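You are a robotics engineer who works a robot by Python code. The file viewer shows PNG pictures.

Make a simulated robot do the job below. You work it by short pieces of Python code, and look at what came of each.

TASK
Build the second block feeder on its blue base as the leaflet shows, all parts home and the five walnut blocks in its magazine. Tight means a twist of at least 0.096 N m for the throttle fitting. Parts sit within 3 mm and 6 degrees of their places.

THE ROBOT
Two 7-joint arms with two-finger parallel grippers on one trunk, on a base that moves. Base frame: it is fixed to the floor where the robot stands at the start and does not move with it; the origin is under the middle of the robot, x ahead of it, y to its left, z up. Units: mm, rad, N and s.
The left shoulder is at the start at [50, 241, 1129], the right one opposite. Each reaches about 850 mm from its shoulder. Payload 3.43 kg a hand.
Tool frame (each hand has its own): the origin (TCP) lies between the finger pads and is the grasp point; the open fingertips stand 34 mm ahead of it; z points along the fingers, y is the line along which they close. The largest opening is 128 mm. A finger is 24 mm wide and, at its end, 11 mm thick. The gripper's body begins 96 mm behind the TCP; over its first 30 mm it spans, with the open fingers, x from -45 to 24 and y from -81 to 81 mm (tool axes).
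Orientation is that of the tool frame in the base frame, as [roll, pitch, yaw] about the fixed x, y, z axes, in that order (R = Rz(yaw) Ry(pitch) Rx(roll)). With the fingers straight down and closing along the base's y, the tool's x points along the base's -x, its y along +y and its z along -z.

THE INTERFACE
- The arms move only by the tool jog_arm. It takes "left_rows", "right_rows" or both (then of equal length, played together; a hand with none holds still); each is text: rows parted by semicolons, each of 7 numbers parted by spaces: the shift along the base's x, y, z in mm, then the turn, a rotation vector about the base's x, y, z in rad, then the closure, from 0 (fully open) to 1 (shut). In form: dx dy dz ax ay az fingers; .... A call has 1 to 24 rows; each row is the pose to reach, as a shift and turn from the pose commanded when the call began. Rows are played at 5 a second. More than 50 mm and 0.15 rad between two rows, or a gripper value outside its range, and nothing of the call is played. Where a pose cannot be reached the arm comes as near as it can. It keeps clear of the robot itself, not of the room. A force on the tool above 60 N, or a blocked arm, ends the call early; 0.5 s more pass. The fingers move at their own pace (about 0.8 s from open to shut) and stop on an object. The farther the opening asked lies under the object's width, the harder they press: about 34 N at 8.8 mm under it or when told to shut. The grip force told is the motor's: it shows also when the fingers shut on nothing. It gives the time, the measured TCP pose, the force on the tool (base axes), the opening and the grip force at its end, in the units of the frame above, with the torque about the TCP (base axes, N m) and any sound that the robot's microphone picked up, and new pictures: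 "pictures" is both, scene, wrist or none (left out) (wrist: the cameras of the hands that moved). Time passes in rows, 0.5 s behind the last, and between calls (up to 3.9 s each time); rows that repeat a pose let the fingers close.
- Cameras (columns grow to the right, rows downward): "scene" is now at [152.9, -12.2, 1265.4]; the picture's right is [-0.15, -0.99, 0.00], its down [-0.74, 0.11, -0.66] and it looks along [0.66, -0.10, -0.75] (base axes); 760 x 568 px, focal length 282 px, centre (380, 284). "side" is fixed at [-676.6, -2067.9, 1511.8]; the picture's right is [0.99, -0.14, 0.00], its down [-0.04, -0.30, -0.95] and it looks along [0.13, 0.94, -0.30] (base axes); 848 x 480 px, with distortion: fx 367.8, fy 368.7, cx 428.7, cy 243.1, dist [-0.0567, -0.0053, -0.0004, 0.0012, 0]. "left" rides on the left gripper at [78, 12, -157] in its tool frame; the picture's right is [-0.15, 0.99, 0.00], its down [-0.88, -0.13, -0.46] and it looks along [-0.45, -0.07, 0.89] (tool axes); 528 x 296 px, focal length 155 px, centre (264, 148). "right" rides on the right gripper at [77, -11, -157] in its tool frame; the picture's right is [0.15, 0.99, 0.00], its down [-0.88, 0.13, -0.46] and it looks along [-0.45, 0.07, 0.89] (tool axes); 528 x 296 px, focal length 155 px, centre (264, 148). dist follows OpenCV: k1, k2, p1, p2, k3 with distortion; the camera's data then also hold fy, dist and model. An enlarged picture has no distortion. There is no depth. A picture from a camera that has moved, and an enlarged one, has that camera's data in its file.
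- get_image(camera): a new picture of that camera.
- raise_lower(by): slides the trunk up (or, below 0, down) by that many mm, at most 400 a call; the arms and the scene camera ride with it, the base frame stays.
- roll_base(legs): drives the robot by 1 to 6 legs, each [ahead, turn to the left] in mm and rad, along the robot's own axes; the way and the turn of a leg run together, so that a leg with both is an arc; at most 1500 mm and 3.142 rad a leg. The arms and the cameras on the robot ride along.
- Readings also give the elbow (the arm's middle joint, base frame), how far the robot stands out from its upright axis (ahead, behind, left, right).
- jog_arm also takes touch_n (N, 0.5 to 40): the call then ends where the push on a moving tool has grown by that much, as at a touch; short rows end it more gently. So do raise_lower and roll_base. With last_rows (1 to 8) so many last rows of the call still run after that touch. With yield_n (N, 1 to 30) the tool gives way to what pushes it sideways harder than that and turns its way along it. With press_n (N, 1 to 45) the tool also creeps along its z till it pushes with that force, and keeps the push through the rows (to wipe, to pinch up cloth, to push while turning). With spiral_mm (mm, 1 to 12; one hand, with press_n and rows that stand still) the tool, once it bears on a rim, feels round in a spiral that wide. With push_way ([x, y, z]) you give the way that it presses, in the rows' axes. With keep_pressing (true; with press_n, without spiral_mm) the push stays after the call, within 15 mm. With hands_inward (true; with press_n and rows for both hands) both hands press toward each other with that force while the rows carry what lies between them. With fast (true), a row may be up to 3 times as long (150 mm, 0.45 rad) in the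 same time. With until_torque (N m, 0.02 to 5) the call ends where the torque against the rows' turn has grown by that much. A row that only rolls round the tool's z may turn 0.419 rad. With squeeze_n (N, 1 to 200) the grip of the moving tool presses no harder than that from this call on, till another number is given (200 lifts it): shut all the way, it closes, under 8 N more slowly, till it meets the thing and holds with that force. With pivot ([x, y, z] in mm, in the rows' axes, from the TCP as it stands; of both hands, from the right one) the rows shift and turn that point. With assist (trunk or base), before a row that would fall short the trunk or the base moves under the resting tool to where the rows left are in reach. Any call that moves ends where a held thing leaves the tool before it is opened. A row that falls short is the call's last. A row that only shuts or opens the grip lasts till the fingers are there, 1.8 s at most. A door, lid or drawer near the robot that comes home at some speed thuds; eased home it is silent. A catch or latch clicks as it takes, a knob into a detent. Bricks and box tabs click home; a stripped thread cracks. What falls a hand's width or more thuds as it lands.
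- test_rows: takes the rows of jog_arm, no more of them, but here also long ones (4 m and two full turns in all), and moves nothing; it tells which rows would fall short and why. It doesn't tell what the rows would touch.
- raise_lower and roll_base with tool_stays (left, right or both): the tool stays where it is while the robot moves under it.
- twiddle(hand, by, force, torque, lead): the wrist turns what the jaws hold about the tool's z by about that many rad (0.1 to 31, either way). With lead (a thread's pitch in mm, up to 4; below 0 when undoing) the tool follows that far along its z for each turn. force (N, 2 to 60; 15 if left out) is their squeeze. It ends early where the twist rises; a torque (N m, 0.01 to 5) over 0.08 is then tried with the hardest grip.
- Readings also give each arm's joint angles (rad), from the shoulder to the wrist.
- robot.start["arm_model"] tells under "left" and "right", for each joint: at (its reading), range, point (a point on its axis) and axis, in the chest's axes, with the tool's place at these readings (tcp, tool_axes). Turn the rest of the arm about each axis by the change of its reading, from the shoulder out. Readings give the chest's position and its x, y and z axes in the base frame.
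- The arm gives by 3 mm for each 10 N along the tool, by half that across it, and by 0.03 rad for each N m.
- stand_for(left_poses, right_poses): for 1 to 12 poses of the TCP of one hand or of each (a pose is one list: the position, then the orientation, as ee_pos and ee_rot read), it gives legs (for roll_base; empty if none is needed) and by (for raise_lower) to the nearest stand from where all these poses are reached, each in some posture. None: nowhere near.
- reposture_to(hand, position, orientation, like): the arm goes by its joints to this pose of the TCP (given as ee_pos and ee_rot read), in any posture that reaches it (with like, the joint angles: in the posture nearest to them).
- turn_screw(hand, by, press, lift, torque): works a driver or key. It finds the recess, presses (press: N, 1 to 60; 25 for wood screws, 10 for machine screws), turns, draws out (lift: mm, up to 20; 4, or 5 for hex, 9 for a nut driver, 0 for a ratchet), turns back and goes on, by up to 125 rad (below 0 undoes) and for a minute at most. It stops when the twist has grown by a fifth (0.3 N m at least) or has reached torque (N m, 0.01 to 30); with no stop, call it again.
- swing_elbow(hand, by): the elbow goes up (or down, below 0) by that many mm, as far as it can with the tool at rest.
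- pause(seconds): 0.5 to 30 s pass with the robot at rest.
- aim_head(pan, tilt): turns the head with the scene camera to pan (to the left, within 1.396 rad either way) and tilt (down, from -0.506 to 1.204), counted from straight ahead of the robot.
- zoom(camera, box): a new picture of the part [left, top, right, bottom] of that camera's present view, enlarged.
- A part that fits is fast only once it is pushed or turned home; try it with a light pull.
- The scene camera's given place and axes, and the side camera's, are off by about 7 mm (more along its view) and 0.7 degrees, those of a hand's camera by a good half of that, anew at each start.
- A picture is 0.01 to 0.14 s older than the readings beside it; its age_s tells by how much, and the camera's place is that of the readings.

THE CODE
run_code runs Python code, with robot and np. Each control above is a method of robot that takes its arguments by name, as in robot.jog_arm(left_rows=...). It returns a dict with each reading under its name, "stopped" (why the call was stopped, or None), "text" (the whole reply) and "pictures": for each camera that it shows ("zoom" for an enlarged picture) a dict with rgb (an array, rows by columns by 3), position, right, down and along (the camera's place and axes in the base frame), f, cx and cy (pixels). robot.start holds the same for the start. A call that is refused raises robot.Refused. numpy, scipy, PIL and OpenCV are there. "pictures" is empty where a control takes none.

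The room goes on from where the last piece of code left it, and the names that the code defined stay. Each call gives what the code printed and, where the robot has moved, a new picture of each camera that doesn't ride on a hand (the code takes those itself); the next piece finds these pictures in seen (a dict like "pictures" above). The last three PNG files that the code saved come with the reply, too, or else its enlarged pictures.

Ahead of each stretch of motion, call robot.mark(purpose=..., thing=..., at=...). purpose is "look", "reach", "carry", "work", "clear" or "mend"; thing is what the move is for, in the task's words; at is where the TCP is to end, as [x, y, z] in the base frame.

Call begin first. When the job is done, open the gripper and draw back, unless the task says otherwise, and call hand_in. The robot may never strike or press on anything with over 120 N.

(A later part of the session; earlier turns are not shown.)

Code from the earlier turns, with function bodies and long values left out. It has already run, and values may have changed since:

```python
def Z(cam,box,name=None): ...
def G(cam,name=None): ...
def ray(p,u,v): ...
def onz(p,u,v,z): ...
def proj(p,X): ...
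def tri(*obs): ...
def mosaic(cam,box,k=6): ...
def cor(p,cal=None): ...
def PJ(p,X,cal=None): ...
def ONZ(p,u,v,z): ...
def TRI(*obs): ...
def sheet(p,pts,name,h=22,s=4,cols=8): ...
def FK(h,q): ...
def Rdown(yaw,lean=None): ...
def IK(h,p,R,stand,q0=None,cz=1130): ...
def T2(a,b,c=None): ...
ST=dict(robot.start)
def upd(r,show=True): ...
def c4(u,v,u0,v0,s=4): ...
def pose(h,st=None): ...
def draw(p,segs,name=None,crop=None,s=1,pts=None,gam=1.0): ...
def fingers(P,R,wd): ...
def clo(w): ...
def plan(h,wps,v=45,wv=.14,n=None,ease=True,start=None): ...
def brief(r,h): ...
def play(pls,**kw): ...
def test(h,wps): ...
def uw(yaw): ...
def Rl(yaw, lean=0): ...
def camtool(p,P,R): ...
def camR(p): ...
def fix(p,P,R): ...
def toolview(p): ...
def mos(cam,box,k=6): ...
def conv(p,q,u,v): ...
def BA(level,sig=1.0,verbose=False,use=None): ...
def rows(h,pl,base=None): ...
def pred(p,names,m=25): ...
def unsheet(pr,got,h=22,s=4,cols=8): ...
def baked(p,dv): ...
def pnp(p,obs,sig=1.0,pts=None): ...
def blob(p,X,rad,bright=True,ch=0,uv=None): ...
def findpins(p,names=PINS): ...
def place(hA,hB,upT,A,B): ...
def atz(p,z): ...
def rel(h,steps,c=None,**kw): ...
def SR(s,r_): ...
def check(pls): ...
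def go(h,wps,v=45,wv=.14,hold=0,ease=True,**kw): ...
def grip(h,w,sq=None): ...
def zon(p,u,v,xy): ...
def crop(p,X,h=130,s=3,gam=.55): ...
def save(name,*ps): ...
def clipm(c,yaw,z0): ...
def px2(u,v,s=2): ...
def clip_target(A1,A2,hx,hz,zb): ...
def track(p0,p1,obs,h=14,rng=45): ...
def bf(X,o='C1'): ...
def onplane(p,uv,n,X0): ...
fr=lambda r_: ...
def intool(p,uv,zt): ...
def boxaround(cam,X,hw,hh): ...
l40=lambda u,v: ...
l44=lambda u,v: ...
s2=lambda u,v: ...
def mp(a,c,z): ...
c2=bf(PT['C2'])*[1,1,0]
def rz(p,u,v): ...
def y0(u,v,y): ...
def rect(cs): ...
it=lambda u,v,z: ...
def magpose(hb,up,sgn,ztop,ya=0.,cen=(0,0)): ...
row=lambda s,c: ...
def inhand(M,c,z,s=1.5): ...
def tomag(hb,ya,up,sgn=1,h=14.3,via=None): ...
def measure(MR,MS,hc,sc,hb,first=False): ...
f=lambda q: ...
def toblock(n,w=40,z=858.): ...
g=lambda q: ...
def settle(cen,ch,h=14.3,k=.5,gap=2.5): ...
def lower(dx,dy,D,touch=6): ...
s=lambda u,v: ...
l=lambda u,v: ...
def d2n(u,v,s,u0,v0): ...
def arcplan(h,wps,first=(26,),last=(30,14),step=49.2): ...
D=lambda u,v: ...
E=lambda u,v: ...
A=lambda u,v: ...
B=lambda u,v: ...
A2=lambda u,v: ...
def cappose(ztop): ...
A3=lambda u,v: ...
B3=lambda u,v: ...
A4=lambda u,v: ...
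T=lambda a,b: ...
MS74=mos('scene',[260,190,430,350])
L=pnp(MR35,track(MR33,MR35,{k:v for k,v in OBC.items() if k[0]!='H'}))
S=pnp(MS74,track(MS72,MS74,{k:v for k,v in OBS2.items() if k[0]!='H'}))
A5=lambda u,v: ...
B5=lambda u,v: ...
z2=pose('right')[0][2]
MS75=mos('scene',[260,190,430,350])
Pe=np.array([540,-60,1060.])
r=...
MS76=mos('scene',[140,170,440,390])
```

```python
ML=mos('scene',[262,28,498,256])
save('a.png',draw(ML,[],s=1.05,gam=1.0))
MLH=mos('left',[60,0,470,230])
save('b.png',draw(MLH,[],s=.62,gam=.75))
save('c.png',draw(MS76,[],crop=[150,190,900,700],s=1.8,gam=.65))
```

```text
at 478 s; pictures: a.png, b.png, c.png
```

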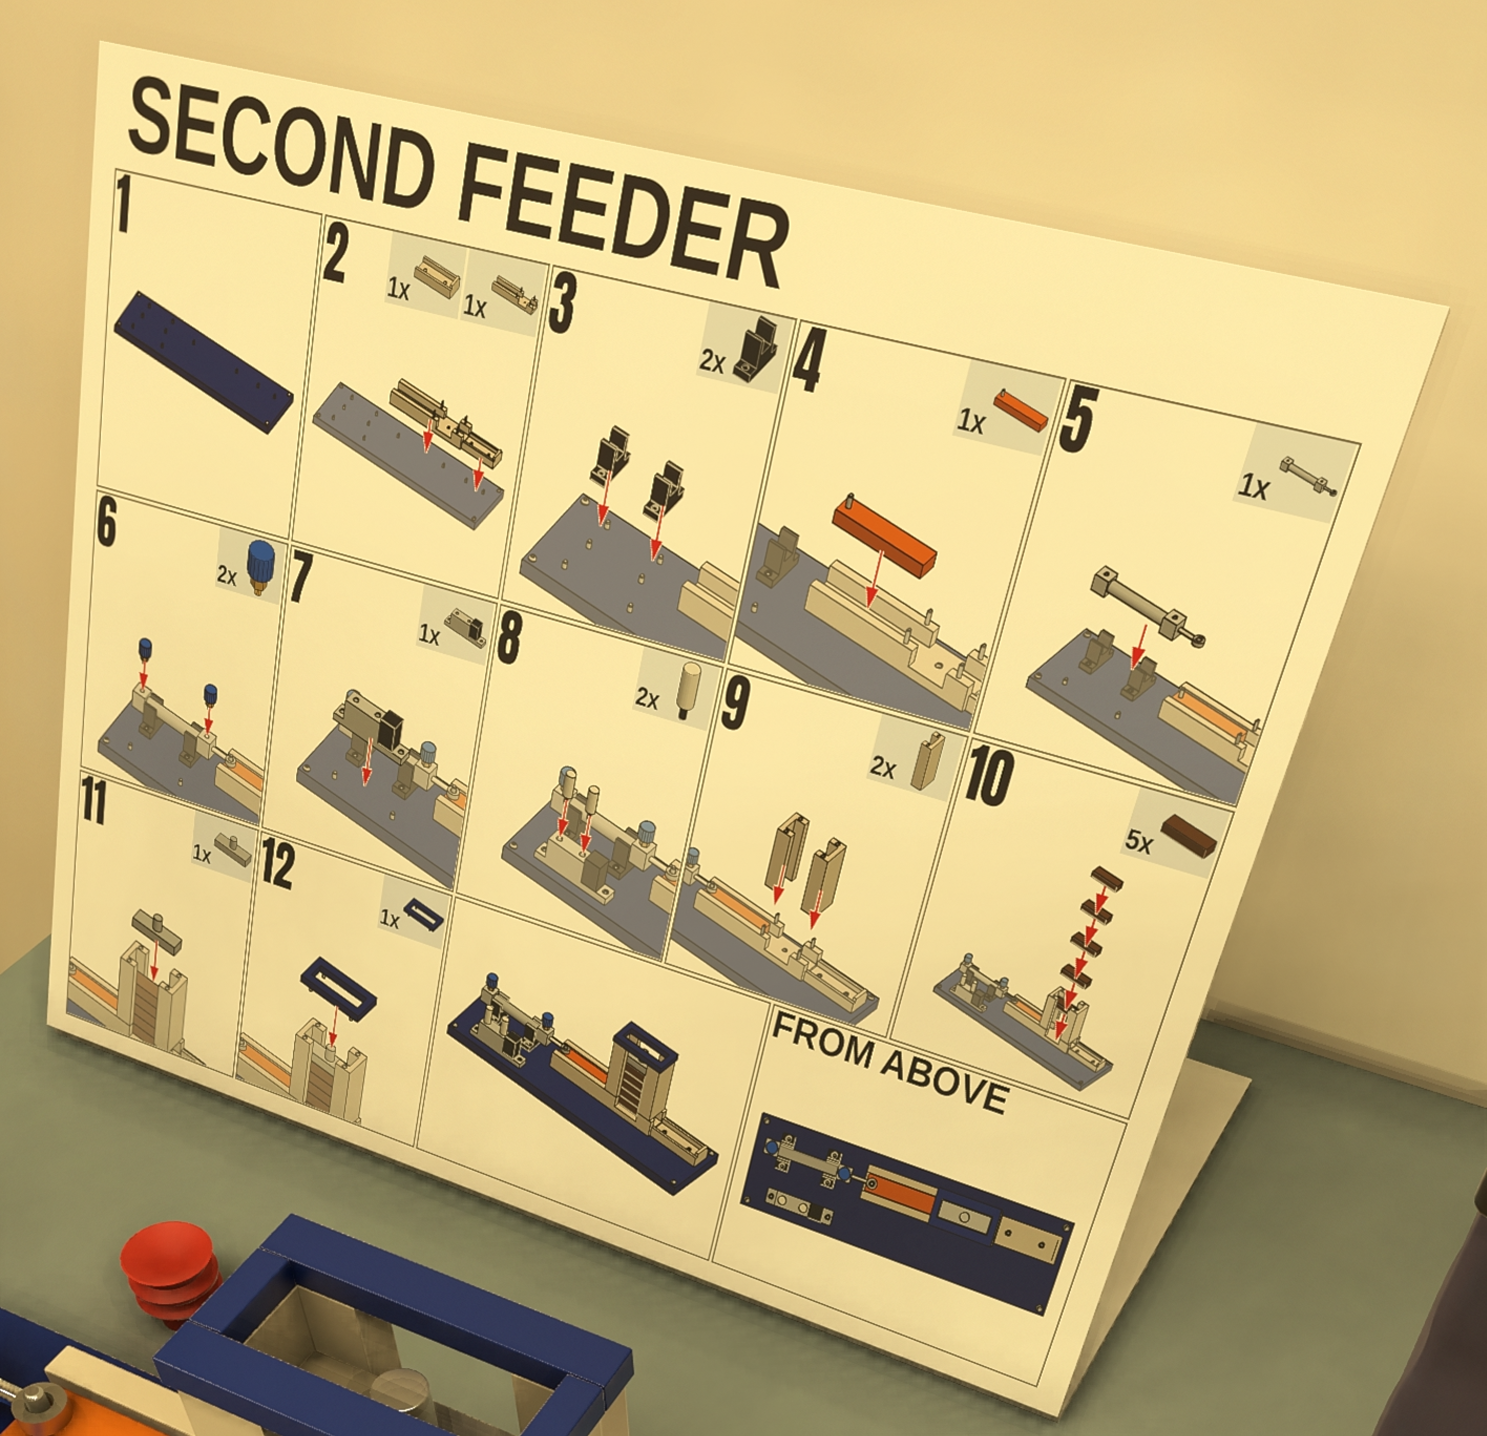

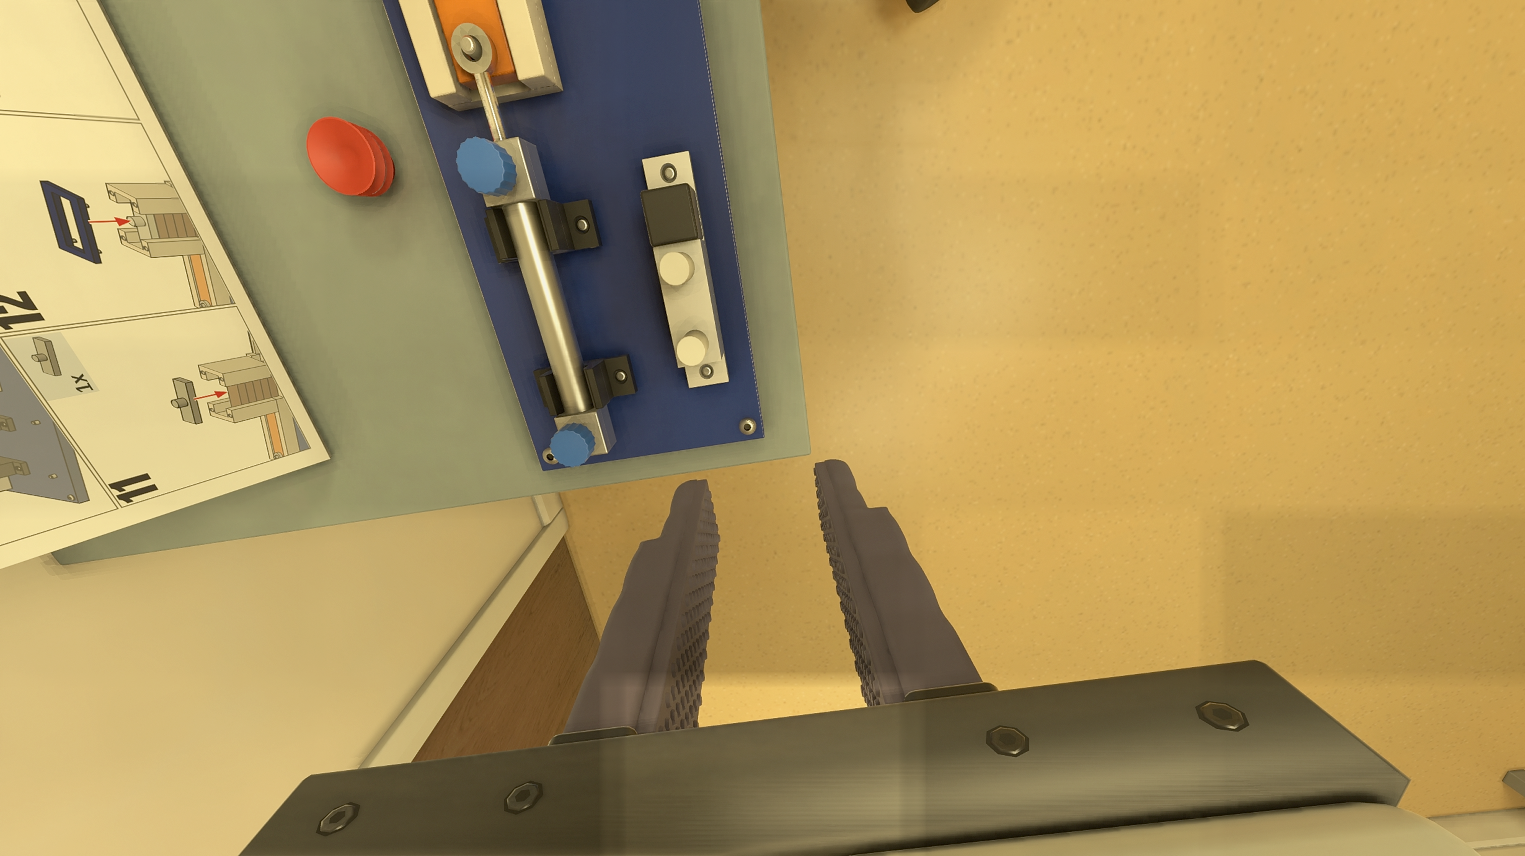

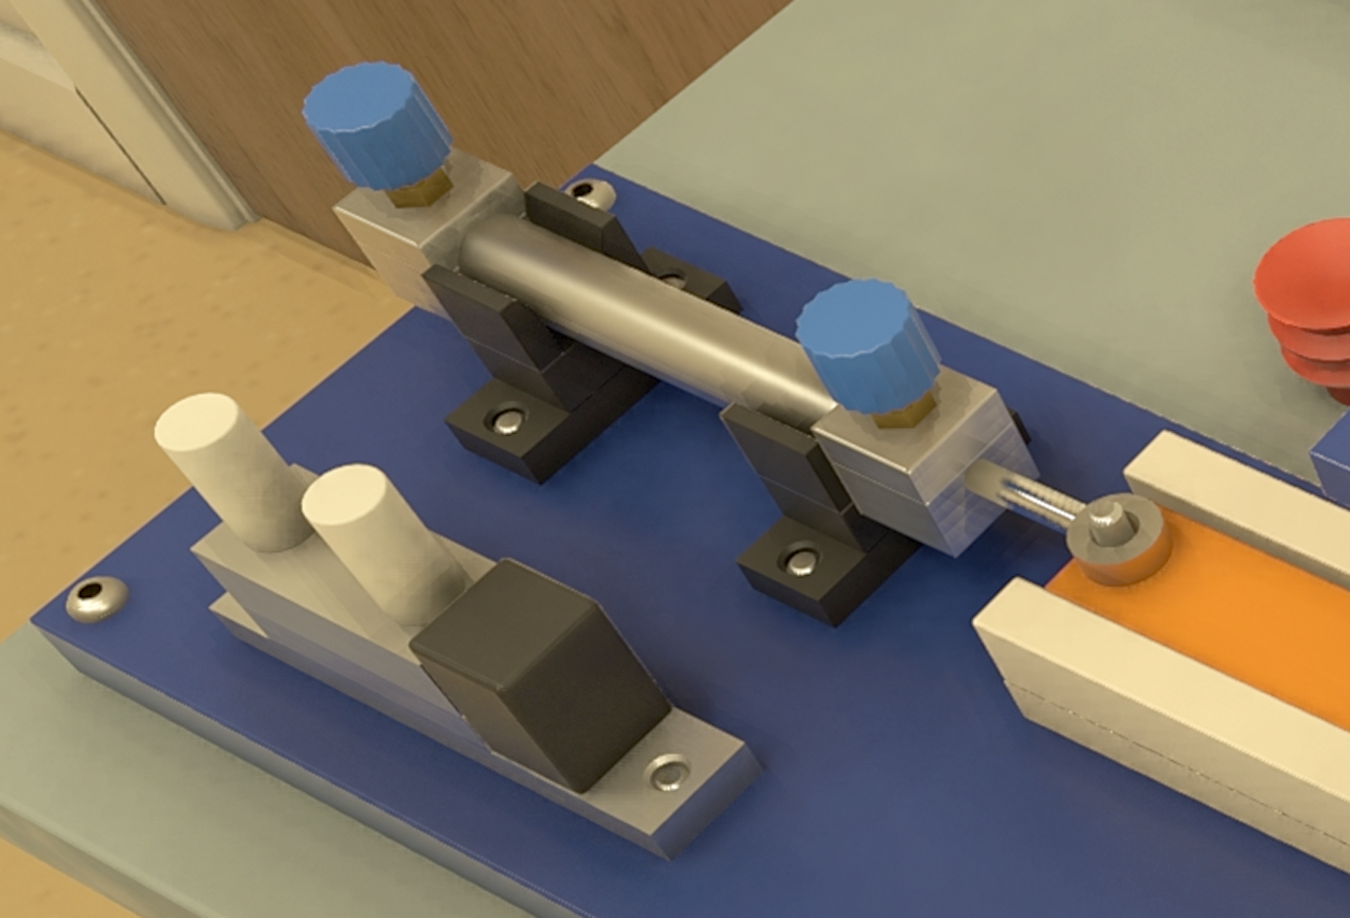

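Request:
hand_in()

```text
Handed in.
```

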